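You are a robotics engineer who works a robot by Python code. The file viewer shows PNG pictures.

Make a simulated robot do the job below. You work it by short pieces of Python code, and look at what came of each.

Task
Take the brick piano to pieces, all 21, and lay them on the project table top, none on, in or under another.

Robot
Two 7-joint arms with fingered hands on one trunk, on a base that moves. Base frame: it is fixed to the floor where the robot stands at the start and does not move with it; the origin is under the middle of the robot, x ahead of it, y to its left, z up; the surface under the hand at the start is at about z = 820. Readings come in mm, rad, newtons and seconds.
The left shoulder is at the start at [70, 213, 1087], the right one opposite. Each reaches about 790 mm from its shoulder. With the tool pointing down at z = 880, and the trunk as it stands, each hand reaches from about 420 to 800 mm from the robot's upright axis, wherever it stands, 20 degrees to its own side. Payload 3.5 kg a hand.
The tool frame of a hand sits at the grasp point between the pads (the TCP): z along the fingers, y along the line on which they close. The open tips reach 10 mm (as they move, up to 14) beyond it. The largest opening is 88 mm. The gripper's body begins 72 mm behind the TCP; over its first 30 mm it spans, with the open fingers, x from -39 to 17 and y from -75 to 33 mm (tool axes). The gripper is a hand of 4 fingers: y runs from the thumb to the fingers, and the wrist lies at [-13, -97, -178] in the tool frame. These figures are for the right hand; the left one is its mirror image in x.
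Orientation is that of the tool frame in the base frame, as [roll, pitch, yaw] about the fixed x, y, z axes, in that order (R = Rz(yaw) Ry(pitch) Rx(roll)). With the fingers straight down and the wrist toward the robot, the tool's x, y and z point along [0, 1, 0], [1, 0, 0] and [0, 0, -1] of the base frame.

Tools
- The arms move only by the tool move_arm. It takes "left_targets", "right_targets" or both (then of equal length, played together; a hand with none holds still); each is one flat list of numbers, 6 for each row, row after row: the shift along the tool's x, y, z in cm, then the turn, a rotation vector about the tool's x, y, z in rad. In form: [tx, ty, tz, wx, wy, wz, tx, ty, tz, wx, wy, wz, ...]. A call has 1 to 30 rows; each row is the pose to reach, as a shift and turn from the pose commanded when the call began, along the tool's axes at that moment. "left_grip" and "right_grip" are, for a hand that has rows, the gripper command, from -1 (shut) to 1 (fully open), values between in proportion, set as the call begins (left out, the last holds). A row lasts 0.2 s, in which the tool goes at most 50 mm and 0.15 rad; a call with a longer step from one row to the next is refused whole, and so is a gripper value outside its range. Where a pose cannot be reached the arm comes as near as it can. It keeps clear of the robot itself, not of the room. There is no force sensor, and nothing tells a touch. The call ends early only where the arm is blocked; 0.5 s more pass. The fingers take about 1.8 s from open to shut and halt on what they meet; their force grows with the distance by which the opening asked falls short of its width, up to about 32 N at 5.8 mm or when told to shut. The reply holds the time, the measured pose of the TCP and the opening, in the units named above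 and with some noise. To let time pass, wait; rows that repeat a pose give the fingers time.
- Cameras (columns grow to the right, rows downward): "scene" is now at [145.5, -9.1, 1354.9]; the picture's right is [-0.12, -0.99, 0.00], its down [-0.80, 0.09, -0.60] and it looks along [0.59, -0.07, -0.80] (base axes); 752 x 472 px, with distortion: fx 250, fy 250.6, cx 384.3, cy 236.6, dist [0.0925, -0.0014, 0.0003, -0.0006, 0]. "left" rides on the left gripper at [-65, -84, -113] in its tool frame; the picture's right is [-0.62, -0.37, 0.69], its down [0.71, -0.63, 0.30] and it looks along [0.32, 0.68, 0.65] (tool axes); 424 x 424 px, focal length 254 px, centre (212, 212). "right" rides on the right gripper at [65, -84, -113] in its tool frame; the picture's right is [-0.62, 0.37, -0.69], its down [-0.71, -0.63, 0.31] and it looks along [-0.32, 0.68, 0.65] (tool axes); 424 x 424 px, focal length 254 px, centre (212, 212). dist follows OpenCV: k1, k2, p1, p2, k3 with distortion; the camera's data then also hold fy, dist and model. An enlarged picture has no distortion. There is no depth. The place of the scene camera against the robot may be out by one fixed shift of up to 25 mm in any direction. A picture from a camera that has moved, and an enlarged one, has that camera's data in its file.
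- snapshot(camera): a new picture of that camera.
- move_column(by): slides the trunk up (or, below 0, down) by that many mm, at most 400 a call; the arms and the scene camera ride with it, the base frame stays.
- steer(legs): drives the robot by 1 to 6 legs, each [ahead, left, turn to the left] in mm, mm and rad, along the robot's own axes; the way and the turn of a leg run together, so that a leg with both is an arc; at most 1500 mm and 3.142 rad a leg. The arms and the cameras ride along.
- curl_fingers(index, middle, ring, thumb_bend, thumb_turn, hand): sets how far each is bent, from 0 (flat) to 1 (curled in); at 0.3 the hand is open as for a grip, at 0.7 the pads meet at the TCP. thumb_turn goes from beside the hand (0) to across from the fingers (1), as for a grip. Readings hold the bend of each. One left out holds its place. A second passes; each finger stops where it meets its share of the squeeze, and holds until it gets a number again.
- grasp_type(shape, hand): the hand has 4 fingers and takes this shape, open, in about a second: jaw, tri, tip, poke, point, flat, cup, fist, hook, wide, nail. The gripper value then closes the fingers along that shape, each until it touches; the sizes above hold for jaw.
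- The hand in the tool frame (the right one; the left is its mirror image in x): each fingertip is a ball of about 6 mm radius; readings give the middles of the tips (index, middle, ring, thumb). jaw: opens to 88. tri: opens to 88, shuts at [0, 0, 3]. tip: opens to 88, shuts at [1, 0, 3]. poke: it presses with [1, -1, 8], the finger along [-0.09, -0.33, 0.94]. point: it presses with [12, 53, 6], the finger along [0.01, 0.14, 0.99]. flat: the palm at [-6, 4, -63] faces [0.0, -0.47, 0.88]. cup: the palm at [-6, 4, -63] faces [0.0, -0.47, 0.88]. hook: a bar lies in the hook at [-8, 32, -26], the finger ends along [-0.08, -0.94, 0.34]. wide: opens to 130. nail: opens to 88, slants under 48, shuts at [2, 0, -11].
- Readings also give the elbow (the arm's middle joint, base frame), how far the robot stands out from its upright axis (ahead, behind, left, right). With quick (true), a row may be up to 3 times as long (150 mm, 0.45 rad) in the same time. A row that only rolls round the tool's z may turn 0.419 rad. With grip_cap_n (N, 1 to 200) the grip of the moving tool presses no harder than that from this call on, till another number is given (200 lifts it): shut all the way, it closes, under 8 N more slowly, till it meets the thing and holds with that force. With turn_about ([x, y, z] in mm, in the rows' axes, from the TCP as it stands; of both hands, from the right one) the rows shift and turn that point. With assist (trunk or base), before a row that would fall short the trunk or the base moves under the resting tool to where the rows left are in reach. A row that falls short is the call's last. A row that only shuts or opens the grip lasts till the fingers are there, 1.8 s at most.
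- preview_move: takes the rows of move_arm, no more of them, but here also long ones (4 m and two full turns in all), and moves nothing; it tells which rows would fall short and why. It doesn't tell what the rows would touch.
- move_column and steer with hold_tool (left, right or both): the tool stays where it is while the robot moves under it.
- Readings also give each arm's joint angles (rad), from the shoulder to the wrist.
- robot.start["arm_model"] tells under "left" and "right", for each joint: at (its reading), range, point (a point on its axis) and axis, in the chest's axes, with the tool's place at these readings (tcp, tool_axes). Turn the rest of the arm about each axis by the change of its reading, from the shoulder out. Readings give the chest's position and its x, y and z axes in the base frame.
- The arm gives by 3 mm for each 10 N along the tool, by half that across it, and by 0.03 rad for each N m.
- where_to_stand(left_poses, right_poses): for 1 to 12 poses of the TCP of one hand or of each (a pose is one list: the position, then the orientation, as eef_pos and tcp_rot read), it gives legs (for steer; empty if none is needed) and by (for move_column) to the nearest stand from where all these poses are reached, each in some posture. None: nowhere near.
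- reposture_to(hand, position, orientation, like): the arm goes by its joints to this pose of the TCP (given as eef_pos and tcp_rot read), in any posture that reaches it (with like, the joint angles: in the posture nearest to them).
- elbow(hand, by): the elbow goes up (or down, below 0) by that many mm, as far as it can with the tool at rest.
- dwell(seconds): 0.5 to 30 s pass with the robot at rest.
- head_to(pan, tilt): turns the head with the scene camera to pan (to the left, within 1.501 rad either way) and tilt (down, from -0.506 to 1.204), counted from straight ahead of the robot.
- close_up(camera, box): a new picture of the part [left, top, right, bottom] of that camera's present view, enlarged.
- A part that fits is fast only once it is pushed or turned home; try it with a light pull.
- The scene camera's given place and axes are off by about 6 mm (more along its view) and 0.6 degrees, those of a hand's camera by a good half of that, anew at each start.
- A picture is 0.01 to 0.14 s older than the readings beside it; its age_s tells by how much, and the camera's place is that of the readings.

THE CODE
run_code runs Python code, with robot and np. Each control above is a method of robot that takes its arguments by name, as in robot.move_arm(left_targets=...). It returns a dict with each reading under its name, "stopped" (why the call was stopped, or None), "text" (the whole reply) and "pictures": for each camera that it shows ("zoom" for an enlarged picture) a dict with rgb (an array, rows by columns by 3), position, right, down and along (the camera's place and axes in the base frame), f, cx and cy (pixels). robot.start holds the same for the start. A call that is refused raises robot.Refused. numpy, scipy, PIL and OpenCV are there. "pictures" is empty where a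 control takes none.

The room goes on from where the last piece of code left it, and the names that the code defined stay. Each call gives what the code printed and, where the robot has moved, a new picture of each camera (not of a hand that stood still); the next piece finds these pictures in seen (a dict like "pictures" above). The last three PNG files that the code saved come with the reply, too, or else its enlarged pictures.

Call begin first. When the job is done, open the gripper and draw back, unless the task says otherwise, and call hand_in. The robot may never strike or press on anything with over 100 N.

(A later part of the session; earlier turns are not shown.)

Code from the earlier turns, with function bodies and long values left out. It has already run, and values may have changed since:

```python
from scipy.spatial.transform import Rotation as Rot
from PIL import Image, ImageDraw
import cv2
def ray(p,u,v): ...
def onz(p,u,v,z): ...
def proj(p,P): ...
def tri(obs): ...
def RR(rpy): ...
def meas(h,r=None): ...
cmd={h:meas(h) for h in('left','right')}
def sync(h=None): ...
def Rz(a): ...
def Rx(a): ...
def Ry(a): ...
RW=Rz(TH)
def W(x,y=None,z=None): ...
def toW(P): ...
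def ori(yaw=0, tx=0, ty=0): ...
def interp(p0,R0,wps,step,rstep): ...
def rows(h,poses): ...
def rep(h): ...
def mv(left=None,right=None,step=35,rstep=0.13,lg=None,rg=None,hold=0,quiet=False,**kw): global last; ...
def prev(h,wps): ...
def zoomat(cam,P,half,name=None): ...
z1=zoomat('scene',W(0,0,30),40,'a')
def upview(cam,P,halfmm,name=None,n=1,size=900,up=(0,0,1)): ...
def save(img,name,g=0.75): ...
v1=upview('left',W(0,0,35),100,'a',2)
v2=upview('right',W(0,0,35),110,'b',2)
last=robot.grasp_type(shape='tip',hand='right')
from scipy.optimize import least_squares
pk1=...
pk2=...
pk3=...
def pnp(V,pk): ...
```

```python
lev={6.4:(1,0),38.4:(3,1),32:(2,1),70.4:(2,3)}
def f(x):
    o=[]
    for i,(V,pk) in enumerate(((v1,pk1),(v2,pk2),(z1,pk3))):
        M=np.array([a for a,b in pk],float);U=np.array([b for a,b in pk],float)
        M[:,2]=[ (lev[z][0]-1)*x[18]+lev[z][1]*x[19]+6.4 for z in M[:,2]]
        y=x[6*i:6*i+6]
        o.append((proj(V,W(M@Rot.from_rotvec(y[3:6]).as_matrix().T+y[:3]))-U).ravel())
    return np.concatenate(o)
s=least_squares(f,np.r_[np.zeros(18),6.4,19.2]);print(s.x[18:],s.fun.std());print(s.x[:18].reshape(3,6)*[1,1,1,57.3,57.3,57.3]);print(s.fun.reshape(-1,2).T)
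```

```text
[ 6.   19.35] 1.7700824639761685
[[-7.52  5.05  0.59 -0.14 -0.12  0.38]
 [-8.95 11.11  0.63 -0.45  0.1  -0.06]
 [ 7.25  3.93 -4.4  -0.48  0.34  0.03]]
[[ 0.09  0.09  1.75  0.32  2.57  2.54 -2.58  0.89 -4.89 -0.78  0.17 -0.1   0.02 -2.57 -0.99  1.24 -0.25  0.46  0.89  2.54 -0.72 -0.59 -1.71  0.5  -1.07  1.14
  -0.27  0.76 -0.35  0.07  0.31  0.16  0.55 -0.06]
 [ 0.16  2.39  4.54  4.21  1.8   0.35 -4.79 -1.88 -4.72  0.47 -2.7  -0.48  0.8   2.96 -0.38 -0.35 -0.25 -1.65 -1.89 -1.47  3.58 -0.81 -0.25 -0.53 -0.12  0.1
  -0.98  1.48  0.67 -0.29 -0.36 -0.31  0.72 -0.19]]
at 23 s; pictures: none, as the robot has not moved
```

```python
B={ # name:(x0,x1,y0,y1,z0,z1,studs)
'base':(-64,64,-80,80,0,6.4,1),
'legFL':(-16,16,32,64,6.4,25.6,1),'legBL':(16,48,32,64,6.4,25.6,1),'legFR':(-16,16,-64,-32,6.4,25.6,1),'legBR':(16,48,-64,-32,6.4,25.6,1),
'greyL':(-16,48,0,64,25.6,32,1),'greyR':(-16,48,-64,0,25.6,32,1),
'whiteL':(-16,16,0,64,32,38.4,1),'whiteR':(-16,16,-64,0,32,38.4,1),
'tileL':(0,16,16,48,38.4,44.8,0),'tileR':(0,16,-48,-16,38.4,44.8,0),
'w1L':(16,48,32,64,32,51.2,1),'w1M':(16,48,-32,32,32,51.2,1),'w1R':(16,48,-64,-32,32,51.2,1),
'w2L':(16,48,0,64,51.2,70.4,1),'w2R':(16,48,-64,0,51.2,70.4,1),
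'black':(16,48,-32,32,70.4,76.8,1),'slopeB':(32,48,32,64,70.4,89.6,1),'slopeF':(16,32,32,64,70.4,76.8,0),
'brown':(-64,-32,-16,16,6.4,25.6,1),'seat':(-64,-32,-32,32,25.6,32,1)}
SH=3.6;SR=4.8
def samples(B,ds=2.0,sh=None):
    sh=sh or SH
    P=[];T=[];N=[]
    for n,(x0,x1,y0,y1,z0,z1,st) in B.items():
        lo=np.array([x0,y0,z0],float);hi=np.array([x1,y1,z1],float)
        if n!='slopeF':
          for ax in range(3):
            o=[a for a in range(3) if a!=ax]
            for a in(0,1):
                for b in(0,1):
                    for t in np.arange(lo[ax]+1.2,hi[ax]-1,ds):
                        p=np.zeros(3);p[ax]=t;p[o[0]]=(lo,hi)[a][o[0]];p[o[1]]=(lo,hi)[b][o[1]]
                        P.append(p);T.append(np.eye(3)[ax]);N.append(n)
        if st:
            for x in np.arange(x0+8,x1,16):
                for y in np.arange(y0+8,y1,16):
                    for a in np.arange(0,6.28,6.283/12):
                        P.append([x+SR*np.cos(a),y+SR*np.sin(a),z1+sh]);T.append([-np.sin(a),np.cos(a),0]);N.append(n)
    return np.array(P),np.array(T),np.array(N)
def visible(B,P,o):
    vis=np.ones(len(P),bool);d=o-P;d/=np.linalg.norm(d,axis=1)[:,None];d[np.abs(d)<1e-9]=1e-9
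    for n,b in B.items():
        lo=np.array(b[0:6:2])+.15;hi=np.array(b[1:6:2])-.15
        t0=(lo-P)/d;t1=(hi-P)/d
        tn=np.minimum(t0,t1).max(1);tf=np.maximum(t0,t1).min(1)
        vis&=~((tf>tn)&(tf>0))
    return vis
def pose6(x): return Rot.from_rotvec(x[3:6]).as_matrix(),np.array(x[:3])
def M2W(x,P): R,t=pose6(x);return W(np.array(P,float)@R.T+t)
def camM(V,x): R,t=pose6(x);return (toW(V['position'])-t)@R
def overlay(V,x,name,Bs=None,ds=1.0):
    Bs=Bs or B
    P,T,N=samples(Bs,ds);P=P[visible(Bs,P,camM(V,x))]
    im=(255*(V['rgb']/255.)**.75).astype(np.uint8).copy()
    for u,v in proj(V,M2W(x,P)):
        if abs(u)<5000 and abs(v)<5000: cv2.circle(im,(int(round(u)),int(round(v))),1,(255,255,0),-1)
    Image.fromarray(im).save(name+'.png')
from scipy.ndimage import map_coordinates,gaussian_filter
def edgematch(V,x,Bs,rng,sh=None):
    P,T,N=samples(Bs,2.0,sh);m=visible(Bs,P,camM(V,x));P,T=P[m],T[m]
    U=proj(V,M2W(x,P));U2=proj(V,M2W(x,P+.3*T));t=U2-U;t/=np.linalg.norm(t,axis=1)[:,None]+1e-9
    n=np.c_[-t[:,1],t[:,0]];H,Wd=V['rgb'].shape[:2]
    sc=V['f']/np.linalg.norm(W(x[:3])-V['position'])
    r=max(2,rng*sc);s=np.linspace(-r,r,int(4*r)+1)
    ok=(U[:,0]>r+2)&(U[:,0]<Wd-r-2)&(U[:,1]>r+2)&(U[:,1]<H-r-2);P,U,n=P[ok],U[ok],n[ok]
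    Q=U[:,None]+s[None,:,None]*n[:,None]
    if 'g' not in V:
        im=(V['rgb']/255.)**.6
        V['g']=[(gaussian_filter(im[...,c],1.3,order=(0,1)),gaussian_filter(im[...,c],1.3,order=(1,0))) for c in range(3)]
    G=0
    for gx,gy in V['g']:
        G=G+(map_coordinates(gx,[Q[...,1],Q[...,0]],order=1)*n[:,0:1]+map_coordinates(gy,[Q[...,1],Q[...,0]],order=1)*n[:,1:2])**2
    G=np.sqrt(G);k=(G*np.exp(-.5*(s/r)**2)).argmax(1);g=G[np.arange(len(k)),k]
    ok=(g>0.008)&(k>0)&(k<len(s)-1)
    return P[ok],(U+s[k][:,None]*n)[ok],n[ok],np.minimum(g[ok]/0.03,1),sc
def fit(Vs,x0,Bs=None,free=(0,1,2,3,4,5),rngs=(3,2,1.2,.8,.6),sh=None,verb=True):
    Bs=Bs or B
    if isinstance(Vs,dict):Vs=[Vs]
    x=np.array(x0,float);free=list(free)
    for rng in rngs:
        Ms=[edgematch(V,x,Bs,rng,sh) for V in Vs]
        def f(y):
            xx=x.copy();xx[free]=y
            return np.concatenate([((proj(V,M2W(xx,P))-U)*n).sum(1)/sc*w for V,(P,U,n,w,sc) in zip(Vs,Ms)])
        s=least_squares(f,x[free],loss='cauchy',f_scale=rng/4,x_scale=np.array([1,1,1,.01,.01,.01])[free]);x[free]=s.x
    if verb: print('fit',x[:3],np.degrees(x[3:]),'n',len(s.fun),'med %.3f'%np.median(np.abs(s.fun)))
    return x
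for sh in(3.2,3.6,4.0,4.4):
    x1=fit(v1,pnp(v1,pk1)[0],sh=sh);x2=fit(v2,pnp(v2,pk2)[0],sh=sh);x3=fit(z1,pnp(z1,pk3)[0],sh=sh)
x1=fit(v1,x1);x2=fit(v2,x2)
overlay(v1,x1,'a');overlay(v2,x2,'b')
```

```text
fit [-8.07  6.1   1.43] [-0.37  0.05  0.16] n 2233 med 0.127
fit [-9.93 10.09  1.35] [-0.23 -0.38  0.01] n 2278 med 0.096
fit [ 6.38  4.1  -2.96] [-0.62  0.08 -0.11] n 2268 med 0.229
fit [-7.97  6.19  1.26] [-0.27 -0.02  0.2 ] n 2244 med 0.121
fit [-10.03  10.06   1.43] [-0.18 -0.36  0.07] n 2389 med 0.092
fit [ 6.21  4.09 -2.86] [-0.59  0.12 -0.09] n 2254 med 0.222
fit [-7.84  6.13  1.06] [-0.23 -0.1   0.21] n 2238 med 0.118
fit [-9.88 10.08  1.31] [-0.22 -0.43 -0.  ] n 2392 med 0.079
fit [ 6.25  4.08 -3.04] [-0.6   0.17 -0.09] n 2266 med 0.205
fit [-7.84  6.77  1.23] [-0.1  -0.27  0.26] n 2206 med 0.122
fit [-9.6  10.28  1.07] [-0.28 -0.45 -0.04] n 2321 med 0.095
fit [ 6.38  4.05 -3.27] [-0.63  0.16 -0.08] n 2284 med 0.211
fit [-7.97  6.21  1.26] [-0.26 -0.03  0.2 ] n 2245 med 0.121
fit [-10.04  10.05   1.44] [-0.19 -0.36  0.06] n 2389 med 0.091
at 23 s; pictures: a.png, b.png
```

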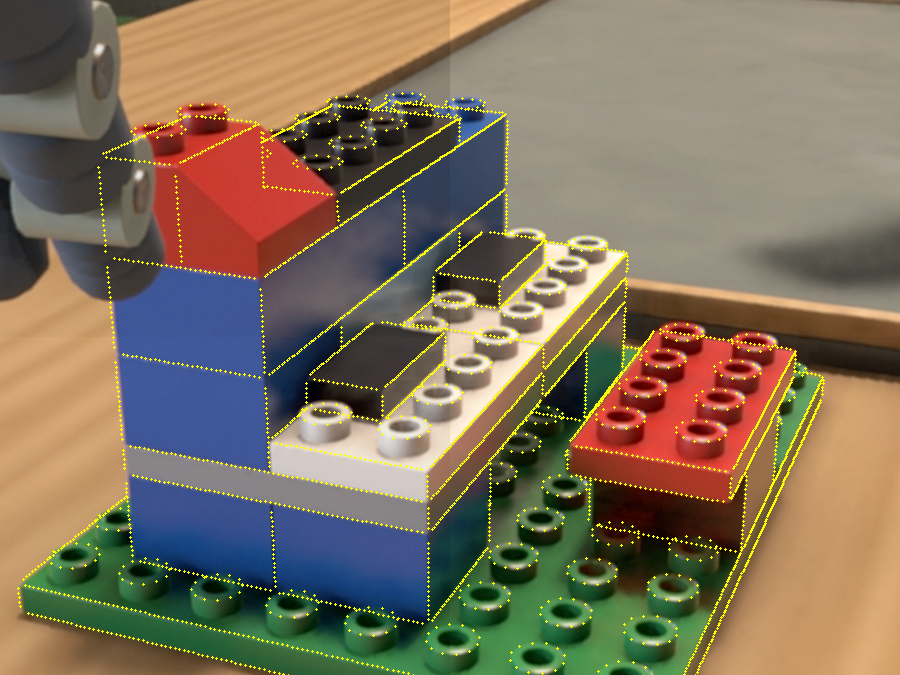

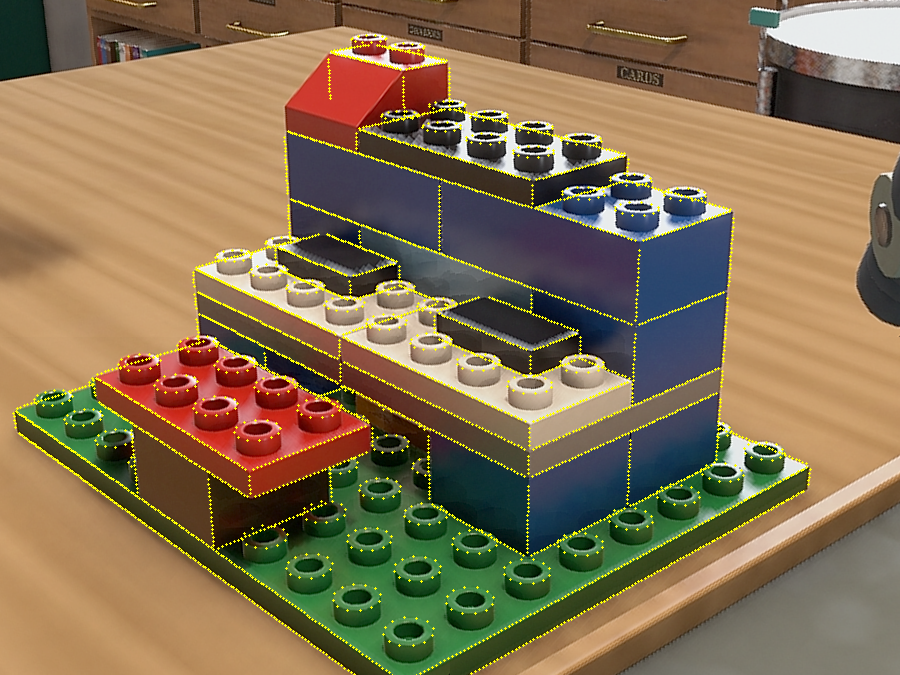

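```python
A=[]
for i in range(8):
    last=robot.dwell(seconds=0.5);A.append(np.r_[last['left_eef_pos'],last['right_eef_pos'],last['chest position']])
print(np.array(A))
last=robot.grasp_type(shape='tip',hand='left')
mv(lg=1,rg=1)
CAL={'left':[],'right':[]}
def grab(h,x0=np.array([-9,8,1.2,0,0,0])):
    global last
    last=robot.dwell(seconds=0.5)
    V=upview(h,W(-9,8,35),100,None,1,size=700)
    V['tool']=meas(h);V['cmd']=cmd[h]
    V['x']=fit(V,x0,rngs=(5,4,3,2,1.2,.8,.6));CAL[h].append(V);return V
def campose(h,yaw,tx,ty,dist,off=(0.25,-0.2)):
    R=ori(yaw,tx,ty);s=1 if h=='right' else -1
    c=np.array([65*s,-84,-113.]);al=np.array([-.32*s,.68,.65]);rt=np.array([-.62,.37*s,-.69*s]);dn=np.array([-.71*s,-.63,.31])
    d=al-s*0.42*rt+off[1]*0*dn;d/=np.linalg.norm(d)
    return (W(-9,8,35)-R@(c+d*dist),R)
for h,s in(('left',-1),('right',1)):
  for a in[(0,0,0,330),(40,0,0,300),(90,0,0,300),(20,-20,0,330),(60,15,0,300),(20,0,25,300)]:
    P=campose(h,a[0]*s,a[1],a[2]*s,a[3]);print(h,a,toW(P[0]),prev(h,P).split('\n')[0][:90])
```

```text
[[ 516.5  388.6 1022.1  500.8   88.4 1021.2   12.3  241.1 1086.9]
 [ 516.5  388.6 1022.1  500.8   88.4 1021.2   12.3  241.1 1086.9]
 [ 516.5  388.6 1022.1  500.8   88.4 1021.2   12.3  241.1 1086.9]
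 [ 516.5  388.6 1022.1  500.8   88.4 1021.2   12.3  241.1 1086.9]
 [ 516.5  388.6 1022.1  500.8   88.4 1021.2   12.3  241.1 1086.9]
 [ 516.5  388.6 1022.1  500.8   88.4 1021.2   12.3  241.1 1086.9]
 [ 516.5  388.6 1022.1  500.8   88.4 1021.2   12.3  241.1 1086.9]
 [ 516.5  388.6 1022.1  500.8   88.4 1021.2   12.3  241.1 1086.9]]
left at [-83.47 148.42 202.1 ] err [-3.47 -1.58  2.1 ] rot [0.03 0.23 0.17] open 77.5
right at [ -79.34 -152.16  201.2 ] err [ 0.66 -2.16  1.2 ] rot [ 0.03 -0.17  0.14] open 83.2
left (0, 0, 0, 330) [-85.6   54.75 209.71] every row is in reach
left (40, 0, 0, 300) [-25.37  84.94 183.55] every row is in reach
left (90, 0, 0, 300) [ 39.41  70.   183.55] every row is in reach
left (20, -20, 0, 330) [-116.8    96.99  172.97] every row is in reach
left (60, 15, 0, 300) [ 22.21  50.77 194.54] every row is in reach
left (20, 0, 25, 300) [-30.78 129.43 149.17] every row is in reach
right (0, 0, 0, 330) [-85.6  -38.75 209.71] every row is in reach
right (40, 0, 0, 300) [-25.37 -68.94 183.55] every row is in reach
right (90, 0, 0, 300) [ 39.41 -54.   183.55] every row is in reach
right (20, -20, 0, 330) [-116.8   -80.99  172.97] every row is in reach
right (60, 15, 0, 300) [ 22.21 -34.77 194.54] every row is in reach
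right (20, 0, 25, 300) [ -30.78 -113.43  149.17] every row is in reach
at 35 s; pictures: scene, right, left
```

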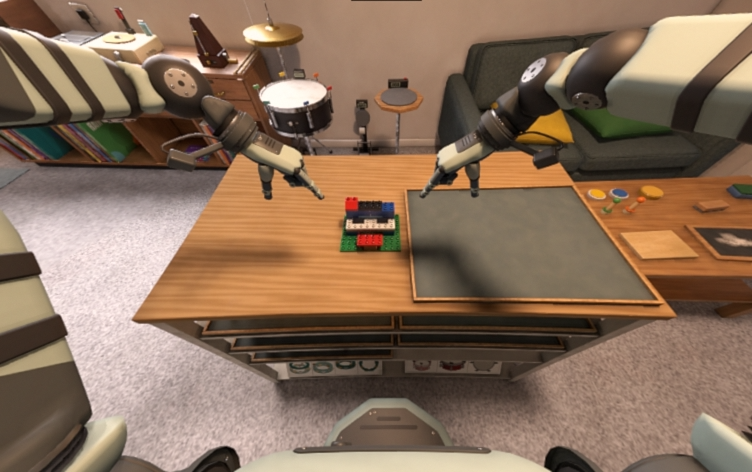

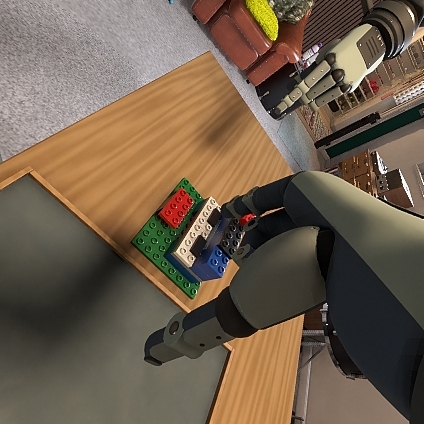

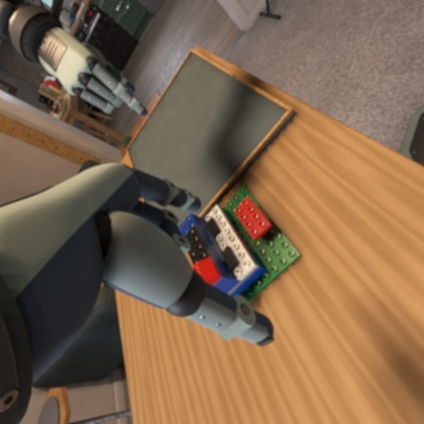

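```python
PARK={'left':(W(-60,260,200),ori(-45)),'right':(W(-60,-260,200),ori(45))}
mv(left=PARK['left'],right=PARK['right'])
for h,s in(('left',-1),('right',1)):
  for a in[(90,0,0,300),(60,15,0,300),(40,0,0,300),(0,0,0,330),(20,-20,0,330),(20,0,25,300),(0,0,40,280),(70,-20,0,300),(90,0,0,260),(45,0,0,260)]:
    P=campose(h,a[0]*s,a[1],a[2]*s,a[3])
    assert toW(P[0])[2]>115,(a,toW(P[0]))
    mv(**{h:P},quiet=True);V=grab(h)
  mv(**{h:PARK[h]})
overlay(CAL['left'][3],CAL['left'][3]['x'],'a',ds=3);overlay(CAL['right'][2],CAL['right'][2]['x'],'b',ds=3)
```

```text
left at [-62.03 260.78 201.  ] err [-2.03  0.78  1.  ] rot [-0.15 -0.15  0.03] open 77.5
right at [ -61.07 -261.7   201.6 ] err [-1.07 -1.7   1.6 ] rot [0.02 0.06 0.16] open 83.2
fit [-11.35   5.38  -1.65] [ 0.02  0.21 -0.02] n 2096 med 0.150
fit [-5.11  6.51 -3.15] [-0.42 -0.43  0.06] n 1813 med 0.154
fit [-3.65 10.17 -1.83] [-0.11 -0.38  0.2 ] n 2267 med 0.142
fit [-8.25  9.02  7.55] [ 1.63 -3.    1.78] n 1304 med 0.104
fit [-11.65  12.52   3.01] [ 0.57 -0.06  0.47] n 1802 med 0.143
fit [-3.35  9.32 -2.49] [ 0.27 -5.26  3.42] n 1659 med 0.162
Traceback (most recent call last):
  File "code13", line 7, in <module>
    assert toW(P[0])[2]>115,(a,toW(P[0]))
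           ^^^^^^^^^^^^^^^^
AssertionError: ((0, 0, 40, 280), array([-61.27, 130.21, 103.61]))
at 59 s; pictures: scene, right, left, 097_zoom.png, 101_zoom.png, 105_zoom.png
```

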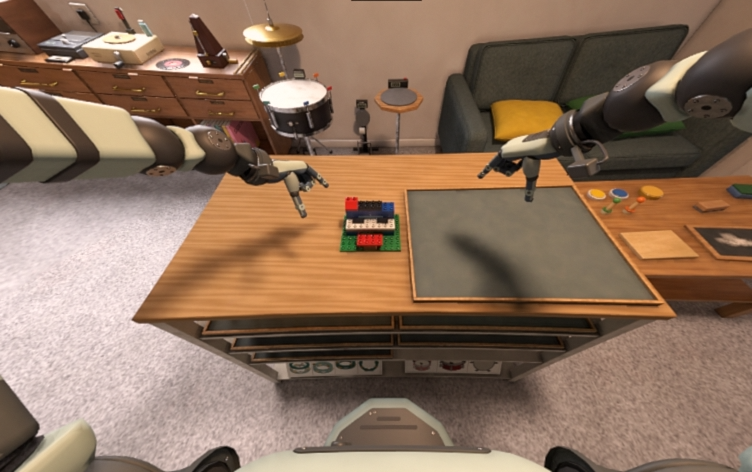

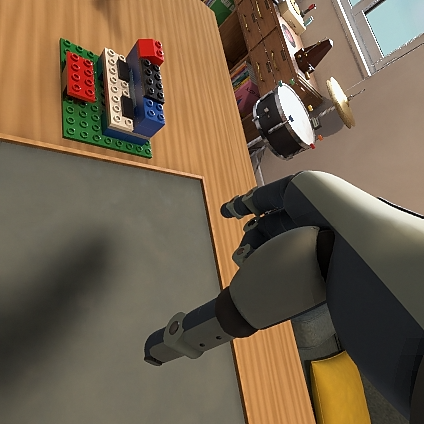

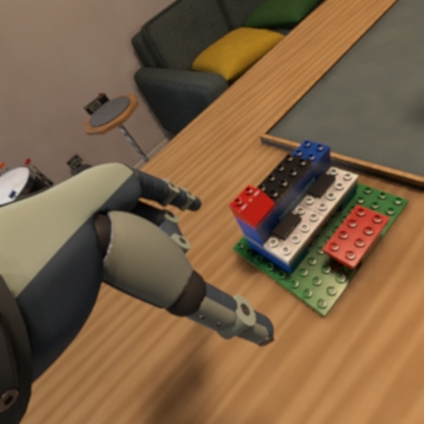

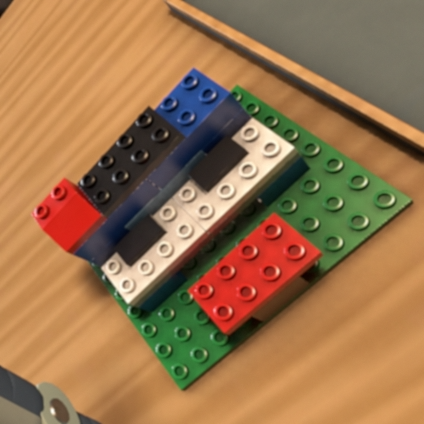

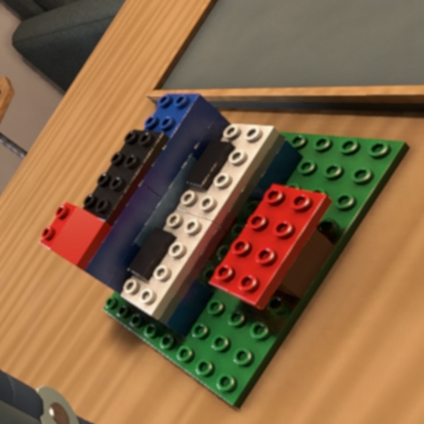

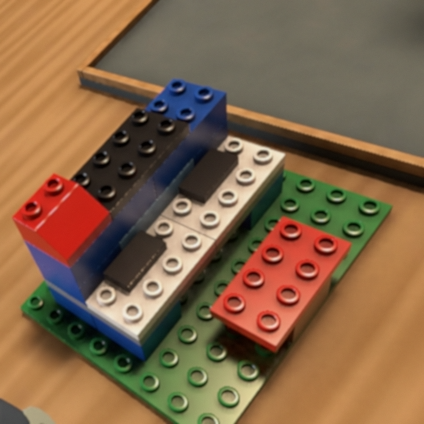

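```python
def grads(V):
    if 'g' not in V:
        im=(V['rgb']/255.)**.6
        V['g']=[(gaussian_filter(im[...,c],1.3,order=(0,1)),gaussian_filter(im[...,c],1.3,order=(1,0))) for c in range(3)]
    if 'J' not in V:
        V['J']=np.stack([gaussian_filter(sum(a[i]*a[j] for a in V['g']),1.0) for i,j in((0,0),(0,1),(1,1))],-1)
def coarse(V,x,Bs=None,R=10,yaws=(0,),deps=(0,),keepz=False):
    Bs=Bs or B;grads(V);x=np.array(x,float);H,Wd=V['rgb'].shape[:2]
    P,T,N=samples(Bs,2.5);m=visible(Bs,P,camM(V,x));P,T=P[m],T[m]
    d=np.linalg.norm(M2W(x,P.mean(0))-V['position']);sc=V['f']/d;best=(-1,)
    st=max(1,int(sc*.6));g=np.arange(-int(R*sc),int(R*sc)+1,st)
    for yw in yaws:
      for dp in deps:
        xx=x.copy();xx[5]+=np.radians(yw);xx[:3]+=dp*V['along']@RW
        U=proj(V,M2W(xx,P));t=proj(V,M2W(xx,P+.3*T))-U;t/=np.linalg.norm(t,axis=1)[:,None]+1e-9
        Q=np.c_[t[:,1]**2,-2*t[:,0]*t[:,1],t[:,0]**2];Q2=np.c_[t[:,0]**2,2*t[:,0]*t[:,1],t[:,1]**2];U=np.round(U).astype(int)
        for dv in g:
            uu=np.clip(U[None,:,0]+g[:,None],0,Wd-1);vv=np.clip(U[:,1]+dv,0,H-1)[None]
            J=V['J'][vv,uu];s=np.minimum(np.sqrt(np.maximum((J*(Q-Q2)).sum(-1),0)),.03).mean(1)
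            k=s.argmax()
            if s[k]>best[0]:best=(s[k],xx,g[k],dv)
    s,xx,du,dv=best;sh=(du*V['right']+dv*V['down'])/sc
    if keepz: sh=sh-V['along']*sh[2]/V['along'][2]
    xx=xx.copy();xx[:3]+=sh@RW;return xx
def gfit(V,x0,Bs=None,**k): return fit(V,coarse(V,x0,Bs,deps=(-5,0,5)),Bs,rngs=(1.5,1.2,1,.8,.6,.6),**k)
X0=np.array([-9,8,1.2,0,0,0]);SH=3.8
for V in CAL['left']: V['x']=gfit(V,X0)
def grab(h):
    global last
    last=robot.dwell(seconds=0.5)
    V=upview(h,W(-9,8,35),100,None,1,size=700)
    V['tool']=meas(h);V['cmd']=cmd[h]
    V['x']=gfit(V,X0);CAL[h].append(V);return V
AL=[(90,0,0,300),(60,15,0,300),(40,0,0,300),(0,0,0,330),(20,-20,0,330),(20,0,25,300),(0,0,40,320),(70,-20,0,300),(90,0,0,260),(45,0,0,260)]
for h,s,al in(('left',-1,AL[6:]),('right',1,AL)):
  for a in al:
    P=campose(h,a[0]*s,a[1],a[2]*s,a[3])
    if toW(P[0])[2]<110: print('skip',a);continue
    mv(**{h:P},quiet=True);V=grab(h)
  mv(**{h:PARK[h]})
overlay(CAL['right'][2],CAL['right'][2]['x'],'b',ds=3)
```

```text
fit [-11.36   5.29  -2.17] [ 0.08  0.29 -0.04] n 2093 med 0.148
fit [-5.12  6.55 -3.06] [-0.33 -0.41  0.07] n 1814 med 0.156
fit [-3.6  10.13 -1.94] [-0.19 -0.43  0.16] n 2267 med 0.141
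fit [-2.21 14.83 -0.83] [ 0.01 -0.26  0.15] n 2103 med 0.154
fit [-3.89 12.55  2.51] [ 0.31 -0.45  0.37] n 2368 med 0.150
fit [-2.59 10.89 -1.07] [ 0.1  -0.15  0.36] n 2200 med 0.119
fit [-3.8  14.88 -2.1 ] [ 0.17 -0.04  0.42] n 2187 med 0.129
fit [-7.19  6.35  1.65] [-0.13  0.03  0.2 ] n 2237 med 0.136
fit [-10.9    5.12  -2.2 ] [ 0.39  0.69 -0.03] n 2023 med 0.150
fit [-4.73  8.99 -1.62] [-0.14 -0.2   0.17] n 2233 med 0.157
left at [-64.04 260.74 199.  ] err [-4.04  0.74 -1.  ] rot [-0.15  0.02 -0.19] open 77.5
fit [-9.58 12.26  1.96] [ 0.09 -0.11  0.25] n 2035 med 0.151
fit [-9.91 10.58  0.21] [-0.28  0.02  0.14] n 1920 med 0.158
fit [-11.17  10.6    0.3 ] [-0.45  0.03  0.18] n 2279 med 0.154
fit [-12.97  11.48   0.24] [-0.51  0.15  0.14] n 2069 med 0.152
fit [-12.02  10.62   0.2 ] [-0.29 -0.25  0.12] n 2266 med 0.151
fit [-11.85  12.18   0.51] [-0.26 -0.31  0.13] n 2254 med 0.152
fit [-12.72  10.96  -0.44] [-0.3  -0.14  0.06] n 2274 med 0.150
fit [-9.54  9.89  0.77] [-0.22 -0.55 -0.03] n 2249 med 0.151
fit [-9.3  11.91  1.01] [-0.13 -0.01  0.3 ] n 2013 med 0.149
fit [-10.57  10.53  -0.18] [-0.38 -0.12  0.28] n 2223 med 0.156
right at [ -60.37 -261.65  201.3 ] err [-0.37 -1.65  1.3 ] rot [ 0.11 -0.1   0.22] open 83.2
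at 120 s; pictures: scene, left, b.png
```

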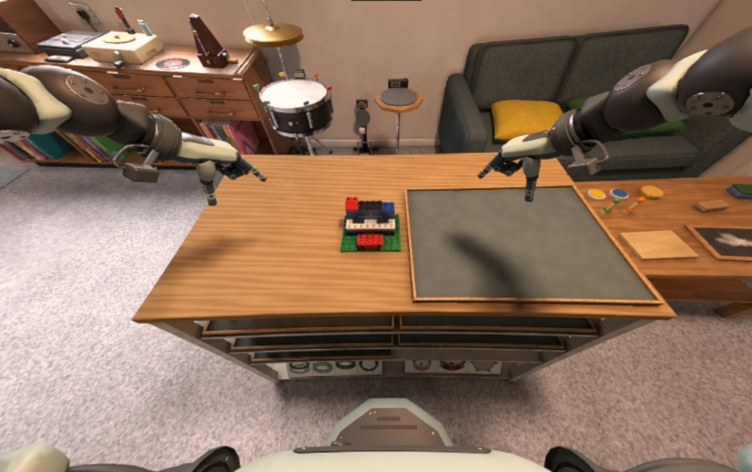

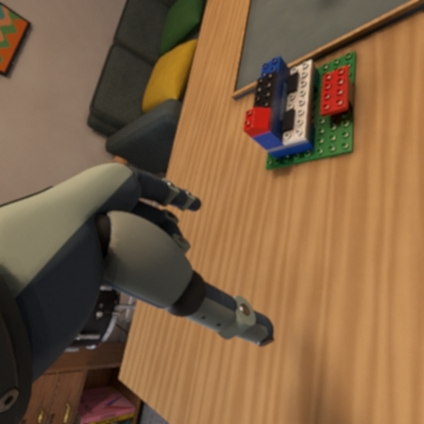

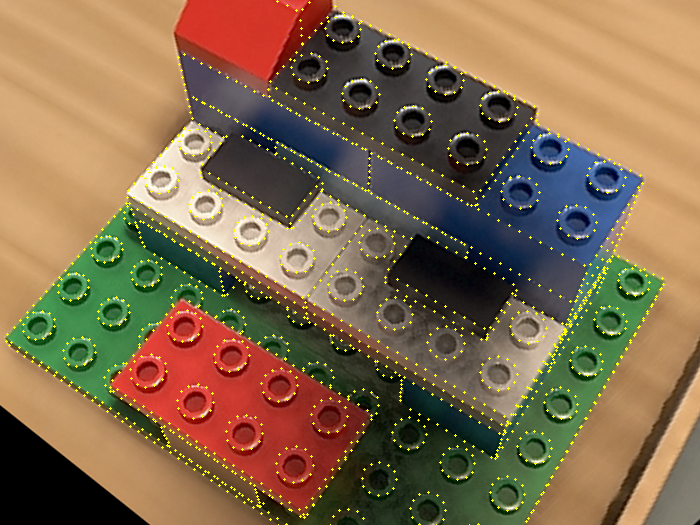

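```python
def res(y,show=False):
    o=[]
    for k,h in enumerate(('left','right')):
        C=Rot.from_rotvec(y[6*k+3:6*k+6]).as_matrix();t=y[6*k:6*k+3]
        for V in CAL[h]:
            p,R=V['tool'];c=np.array([65*(2*k-1),-84,-113.])
            Pm=M2W(V['x'],[0,0,35]);q=R.T@(Pm-p);q=C@(q-c)+c+t
            e=toW(p+R@q)-(y[12:15]+[0,0,35])
            Rm=RW.T@R@C@R.T@RW@pose6(V['x'])[0]
            er=np.degrees(Rot.from_matrix(Rm@Rz(y[15]).T).as_rotvec())
            o+=list(e)+list(er/0.2)
            if show:print(h,e,er,(V['tool'][0]-V['cmd'][0])@RW)
        o+=list(t/4)+list(y[6*k+3:6*k+6]/0.01)
    return np.array(o)
s=least_squares(res,np.r_[np.zeros(12),X0[:3],0]);res(s.x,True)
print(s.x[:3],np.degrees(s.x[3:6]),s.x[6:9],np.degrees(s.x[9:12]),s.x[12:15],np.degrees(s.x[15]))
print(np.sqrt(np.diag(np.linalg.inv(s.jac.T@s.jac))))
HE={'left':s.x[:6].copy(),'right':s.x[6:12].copy()};XP=np.r_[s.x[12:15],0,0,s.x[15]]
```

```text
left [-1.22 -0.02 -0.93] [ 0.29  0.32 -0.18] [-1.08  0.48  0.65]
left [ 0.86 -0.68  0.31] [-0.19 -0.24 -0.07] [-1.85 -0.92  0.66]
left [ 0.27  1.05 -0.7 ] [-0.08 -0.25  0.01] [-3.17 -1.74  1.55]
left [ 0.58 -0.    0.33] [-0.01 -0.05  0.  ] [-1.84 -2.41  1.39]
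left [-0.91  0.34  0.84] [ 0.42 -0.27  0.22] [-4.07  0.15  2.93]
left [ 0.54 -0.72  0.64] [ 0.12 -0.04  0.14] [-2.22 -0.13 -0.77]
left [-0.84  0.67 -0.19] [ 0.14 -0.    0.19] [-1.58 -0.34  1.35]
left [ 0.18 -0.03  0.06] [0.08 0.06 0.05] [-1.69 -1.24  0.61]
left [-0.41 -0.49 -0.86] [ 0.59  0.72 -0.18] [-1.92 -0.81  2.32]
left [-0.17  0.47 -0.29] [-0.01 -0.04  0.02] [-2.93 -1.22  0.02]
right [-0.27  0.26  1.23] [0.15 0.18 0.06] [-0.54  1.15  1.65]
right [ 0.31 -0.82 -0.86] [-0.11  0.18 -0.13] [-1.46 -1.64  1.76]
right [ 0.08 -0.19 -0.42] [-0.19  0.16 -0.02] [-1.99 -0.72  1.05]
right [-0.03  0.26 -0.46] [-0.22  0.09 -0.06] [-1.54 -1.48  1.99]
right [ 0.24 -0.19  0.13] [ 0.07 -0.19  0.04] [-1.12 -3.07  2.43]
right [-0.09  1.51  0.74] [ 0.   -0.17 -0.07] [ 1.94 -0.62  1.23]
right [ 0.02 -0.01  0.4 ] [-0.01 -0.04 -0.12] [ 0.15 -1.38  2.55]
right [ 0.27 -1.04  0.66] [-0.04 -0.24 -0.11] [-1.12 -0.82  1.21]
right [0.17 0.   0.26] [-0.06  0.28  0.11] [-2.92 -0.59  1.92]
right [ 0.42 -0.38 -0.91] [-0.13  0.04  0.08] [-0.72  0.08  3.02]
[-0.65 -7.34 -1.19] [ 0.21 -0.03  0.19] [1.14 1.32 1.41] [-0.07  0.29  0.24] [-11.24  13.5   -0.59] -0.0437146302188486
[0.7  0.55 0.84 0.   0.   0.   0.68 0.55 0.84 0.   0.   0.   0.44 0.4  0.8  0.  ]
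at 120 s; pictures: none, as the robot has not moved
```

```python
OW=W(XP[:3]).copy();print(OW)
XP=np.zeros(6)
cmd['left']=(cmd['left'][0]+RW@[-2.2,-.8,1.0],cmd['left'][1]);cmd['right']=(cmd['right'][0]+RW@[-.9,-.9,1.9],cmd['right'][1])
def nudge(h,a=0.25):
    p,R=meas(h);pc,Rc=cmd[h]
    if np.linalg.norm(p-pc)<6:
        cmd[h]=(pc+a*(p-pc),Rc@Rot.from_rotvec(a*Rot.from_matrix(Rc.T@R).as_rotvec()).as_matrix())
SC=[np.eye(3),np.zeros(3)]
def corr(cam,p):
    p=dict(p)
    if cam=='scene':
        C=SC[0];p['position']=p['position']+SC[1]
    else:
        _,R=meas(cam);y=HE[cam];C=R@Rot.from_rotvec(y[3:]).as_matrix()@R.T
        p['position']=p['position']+R@y[:3]
    for k in('right','down','along'):p[k]=C@p[k]
    return p
def upview(cam,P,halfmm,name=None,n=1,size=900,up=(0,0,1)):
    p=corr(cam,robot.snapshot(camera=cam)['pictures'][cam])
    o=np.array(p['position']);a=P-o;d=np.linalg.norm(a);a/=d
    rt=np.cross(a,up);rt/=np.linalg.norm(rt);dn=np.cross(a,rt)
    hw,hh=(halfmm if isinstance(halfmm,tuple) else (halfmm,halfmm*0.75))
    f=size/2/hw*d;Wd=size;H=int(size*hh/hw)
    V=dict(position=o,right=rt,down=dn,along=a,f=f,cx=Wd/2,cy=H/2)
    uu,vv=np.meshgrid(np.arange(Wd),np.arange(H))
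    pts=o+d*(a+((uu-Wd/2)/f)[...,None]*rt+((vv-H/2)/f)[...,None]*dn)
    img=np.zeros((H,Wd,3),np.uint8);Hs,Ws=p['rgb'].shape[:2]
    for i in range(n):
        for j in range(n):
            sl=(slice(i*H//n,(i+1)*H//n),slice(j*Wd//n,(j+1)*Wd//n))
            q=pts[sl].reshape(-1,3);uv=proj(p,q[::37])
            lo=np.clip(uv.min(0)-2,0,[Ws-9,Hs-9]);hi=np.clip(uv.max(0)+2,lo+8,[Ws,Hs])
            z=corr(cam,robot.close_up(camera=cam,box=[int(lo[0]),int(lo[1]),int(hi[0]),int(hi[1])])['pictures']['zoom'])
            m=proj(z,q).reshape(pts[sl].shape[:2]+(2,)).astype(np.float32)
            img[sl]=cv2.remap(z['rgb'],m[...,0],m[...,1],cv2.INTER_CUBIC)
    V['rgb']=img
    if name: save(img,name)
    return V
for h in('left','right'):
    V=upview(h,W(0,0,35),100,None,size=700);gfit(V,XP)
V=upview('scene',W(0,0,35),110,None,size=700);x=gfit(V,[15,-8,-3,0,0,0])
xs=fit(V,np.r_[x[:3],0,0,0],free=(0,1,2,5),rngs=(1,.8,.6))
SC[1]=-RW@xs[:3]
S=corr('scene',robot.snapshot(camera='scene')['pictures']['scene'])
for uv in [(237,155),(552,151),(134,319),(673,316),(406,189),(414,301),(657,301),(574,186)]: print(uv,toW(onz(S,*uv,OW[2])))
print(toW(last['chest position']))
```

```text
[579.67 249.21 819.41]
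fit [ 0.75 -1.02 -0.86] [ 0.11 -0.07  0.01] n 2244 med 0.120
fit [2.06 0.13 0.59] [-0.07 -0.2  -0.1 ] n 2303 med 0.148
fit [17.94 -9.41 -2.77] [-0.63 -0.09 -0.11] n 2318 med 0.161
fit [17.85 -9.12 -2.75] [0.   0.   0.29] n 2278 med 0.152
(237, 155) [351.68 479.84   0.  ]
(552, 151) [ 369.75 -631.99    0.  ]
(134, 319) [-226.76  474.86    0.  ]
(673, 316) [-219.71 -623.75    0.  ]
(406, 189) [ 180.66 -107.66    0.  ]
(414, 301) [-200.13 -104.57    0.  ]
(657, 301) [-188.48 -616.17    0.  ]
(574, 186) [ 183.43 -623.79    0.  ]
[-567.13  -45.21  267.19]
at 126 s; pictures: 167_zoom.png, 169_zoom.png, 171_zoom.png
```

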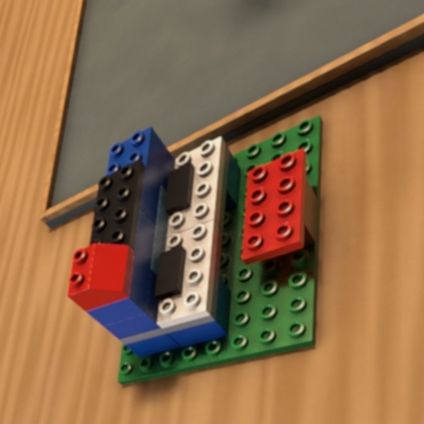

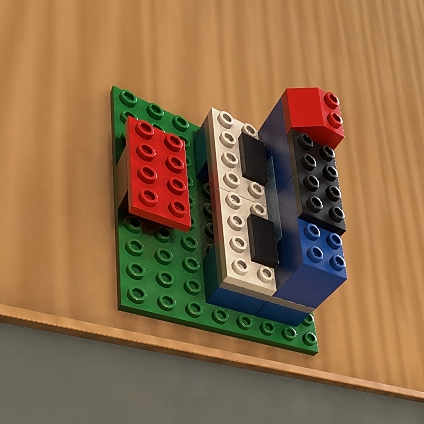

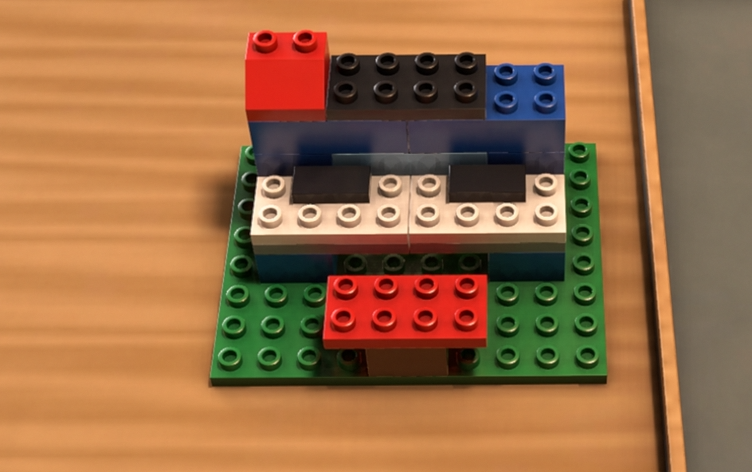

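```python
def tips(h,r=None):
    r=r or last;p,R=meas(h,r);return toW(p+np.array(r[h+'_fingertips'])@R.T)
def shape(h,s):
    global last
    last=robot.grasp_type(shape=s,hand=h)
def gval(o): return float(np.clip(o/44-1,-1,1))
shape('right','poke');print(last['right_fingertips'])
PK=np.array(last['right_fingertips'][0])
def at(P,R,off): return (np.array(P)-R@np.array(off,float),R)
RH=ori(80,-20)
mv(right=at(W(32,0,76.8+6+30),RH,PK));nudge('right')
mv(left=(W(32,48,76+50),ori(0)),lg=gval(46));nudge('left')
print(tips('left'),tips('right'))
v=upview('scene',W(20,20,90),110,'a')
v=upview('right',W(32,30,90),70,'b')
v=upview('left',W(32,30,90),70,'c')
```

```text
[[1.8, 2.1, 2.8], [-8.1, -3.4, -36.8], [-20.7, -5.7, -41.7], [9.4, 0.5, -30.2]]
right at [ 33.96  -3.88 115.19] err [ 0.69 -0.68  0.48] rot [-0.05 -0.11 -0.06] open 0.1
left at [ 32.64  47.95 125.39] err [ 0.64 -0.05 -0.61] rot [-0.    0.03  0.07] open 44.7
[[ 61.63  47.28 122.28]
 [ 30.15  55.04 164.3 ]
 [ 27.04  67.64 171.8 ]
 [  2.43  48.41 123.41]] [[ 31.72  -3.48 113.05]
 [ 38.29 -21.77 151.01]
 [ 51.4  -28.53 155.22]
 [ 26.32 -17.2  145.77]]
at 134 s; pictures: scene, right, left, a.png, b.png, c.png
```

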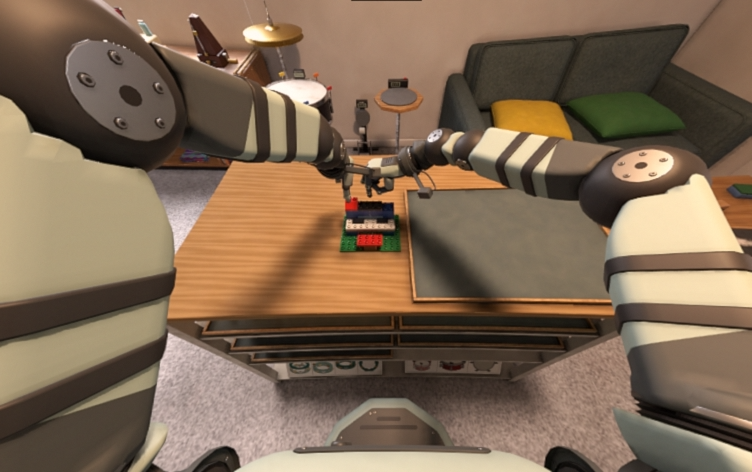

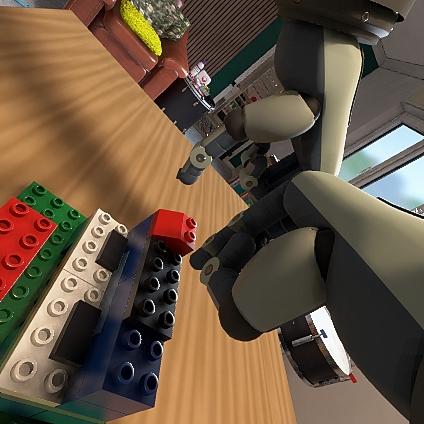

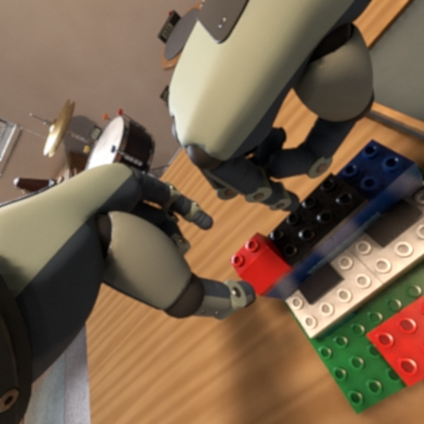

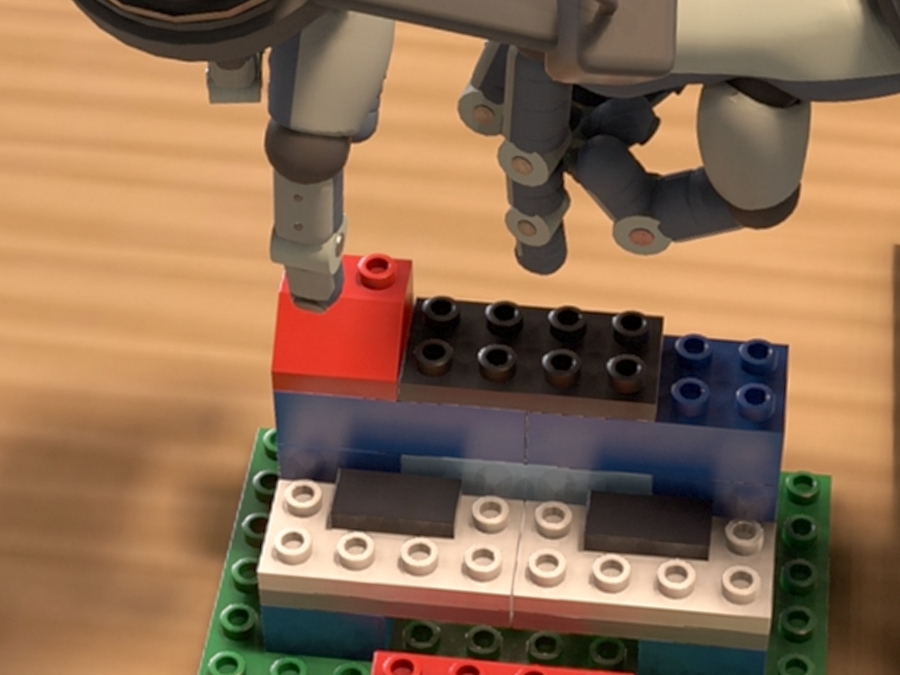

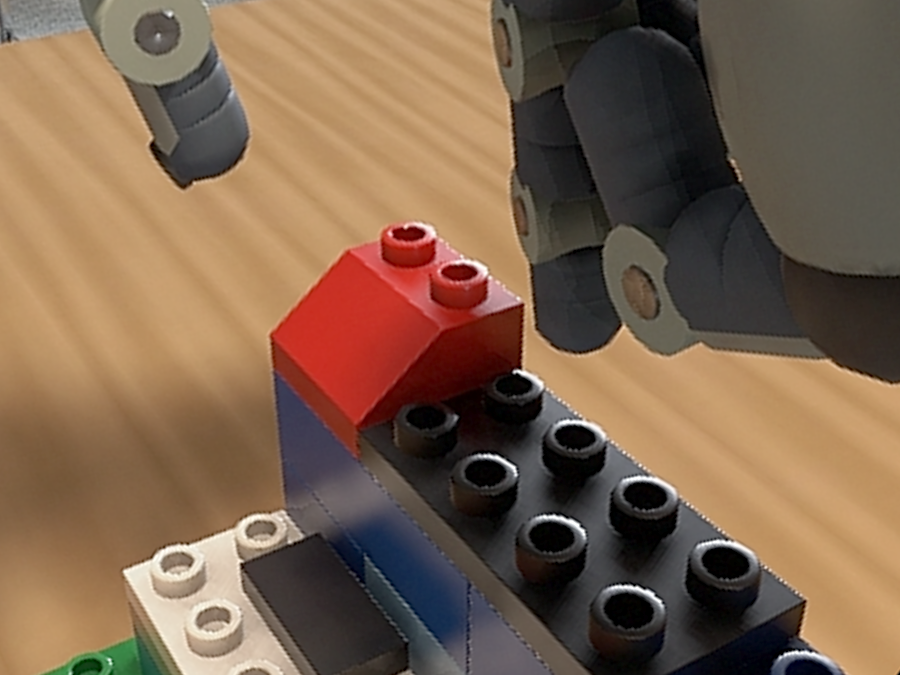

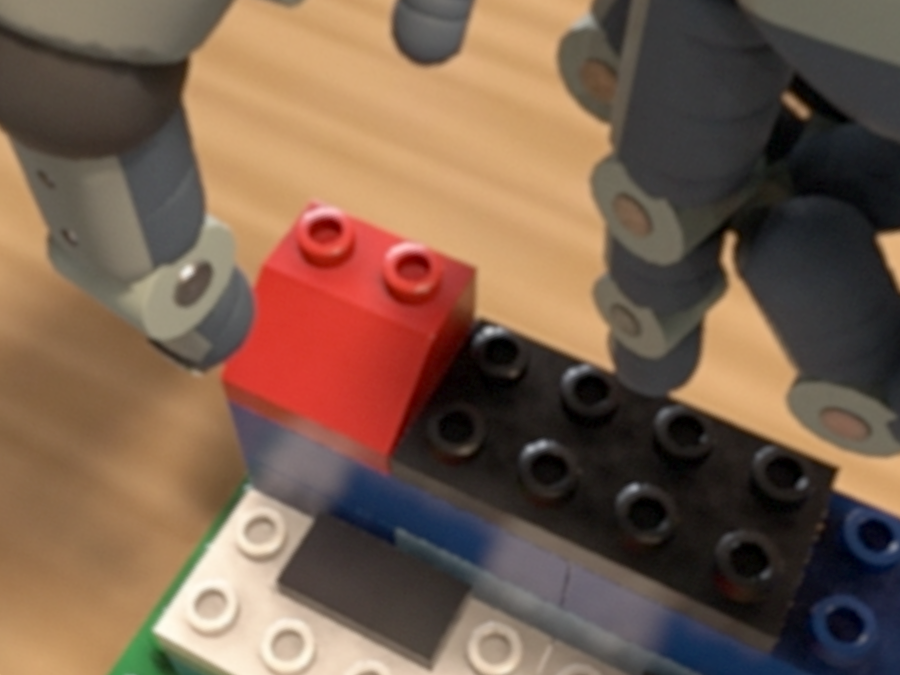

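```python
def mark(V,name,hs=('left','right')):
    im=(255*(V['rgb']/255.)**.75).astype(np.uint8).copy()
    for h in hs:
        for t in tips(h)[[0,3]]:
            P=W(t);u,v=proj(V,P);r=6*V['f']/np.linalg.norm(P-V['position'])
            if abs(u)<3000 and abs(v)<3000: cv2.circle(im,(int(u),int(v)),int(r),(255,255,0),1)
    Image.fromarray(im).save(name+'.png')
def shift(h,d): return (cmd[h][0]+RW@np.array(d,float),cmd[h][1])
print(last['right_fingertips'][0])
PK=np.array(last['right_fingertips'][0])
for z in(8,2,0,-2,-4):
    mv(right=at(W(32,0,76.8+6+z),RH,PK),step=12);print(z,tips('right')[0],last['right_fingertips'][0])
mv(left=(W(32,48,75+3),ori(0)),step=15);print(tips('left')[[0,3]])
v=upview('scene',W(20,20,80),70);mark(v,'a')
v=upview('right',W(32,30,80),60);mark(v,'b')
v=upview('left',W(32,30,80),60);mark(v,'c')
```

```text
[2.4, -0.1, 1.7]
right at [34.04 -0.57 91.89] err [-0.24  0.33 -0.54] rot [-0.07 -0.22 -0.  ] open 0.1
8 [31.77  0.33 90.25] [2.4, -0.1, 1.7]
right at [35.8  -1.45 86.69] err [ 1.52 -0.55  0.26] rot [-0.07 -0.22 -0.  ] open 0.1
2 [33.53 -0.56 85.05] [2.4, -0.1, 1.7]
right at [34.02 -1.77 85.99] err [-0.26 -0.87  1.56] rot [ 0.05 -0.24  0.05] open 0.1
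0 [31.74 -0.87 84.35] [2.4, -0.1, 1.7]
right at [33.7  -1.59 85.69] err [-0.57 -0.69  3.26] rot [ 0.16 -0.26  0.05] open 0.1
-2 [31.43 -0.69 84.06] [2.4, -0.1, 1.7]
right at [35.06 -2.4  84.99] err [ 0.78 -1.51  4.56] rot [ 0.24 -0.45  0.05] open 0.1
-4 [32.79 -1.5  83.35] [2.4, -0.1, 1.7]
left at [32.96 47.57 77.89] err [ 0.96 -0.43 -0.11] rot [-0.   -0.03 -0.16] open 44.7
[[61.96 46.79 74.81]
 [ 2.76 48.15 75.88]]
at 140 s; pictures: scene, right, left, a.png, b.png, c.png
```

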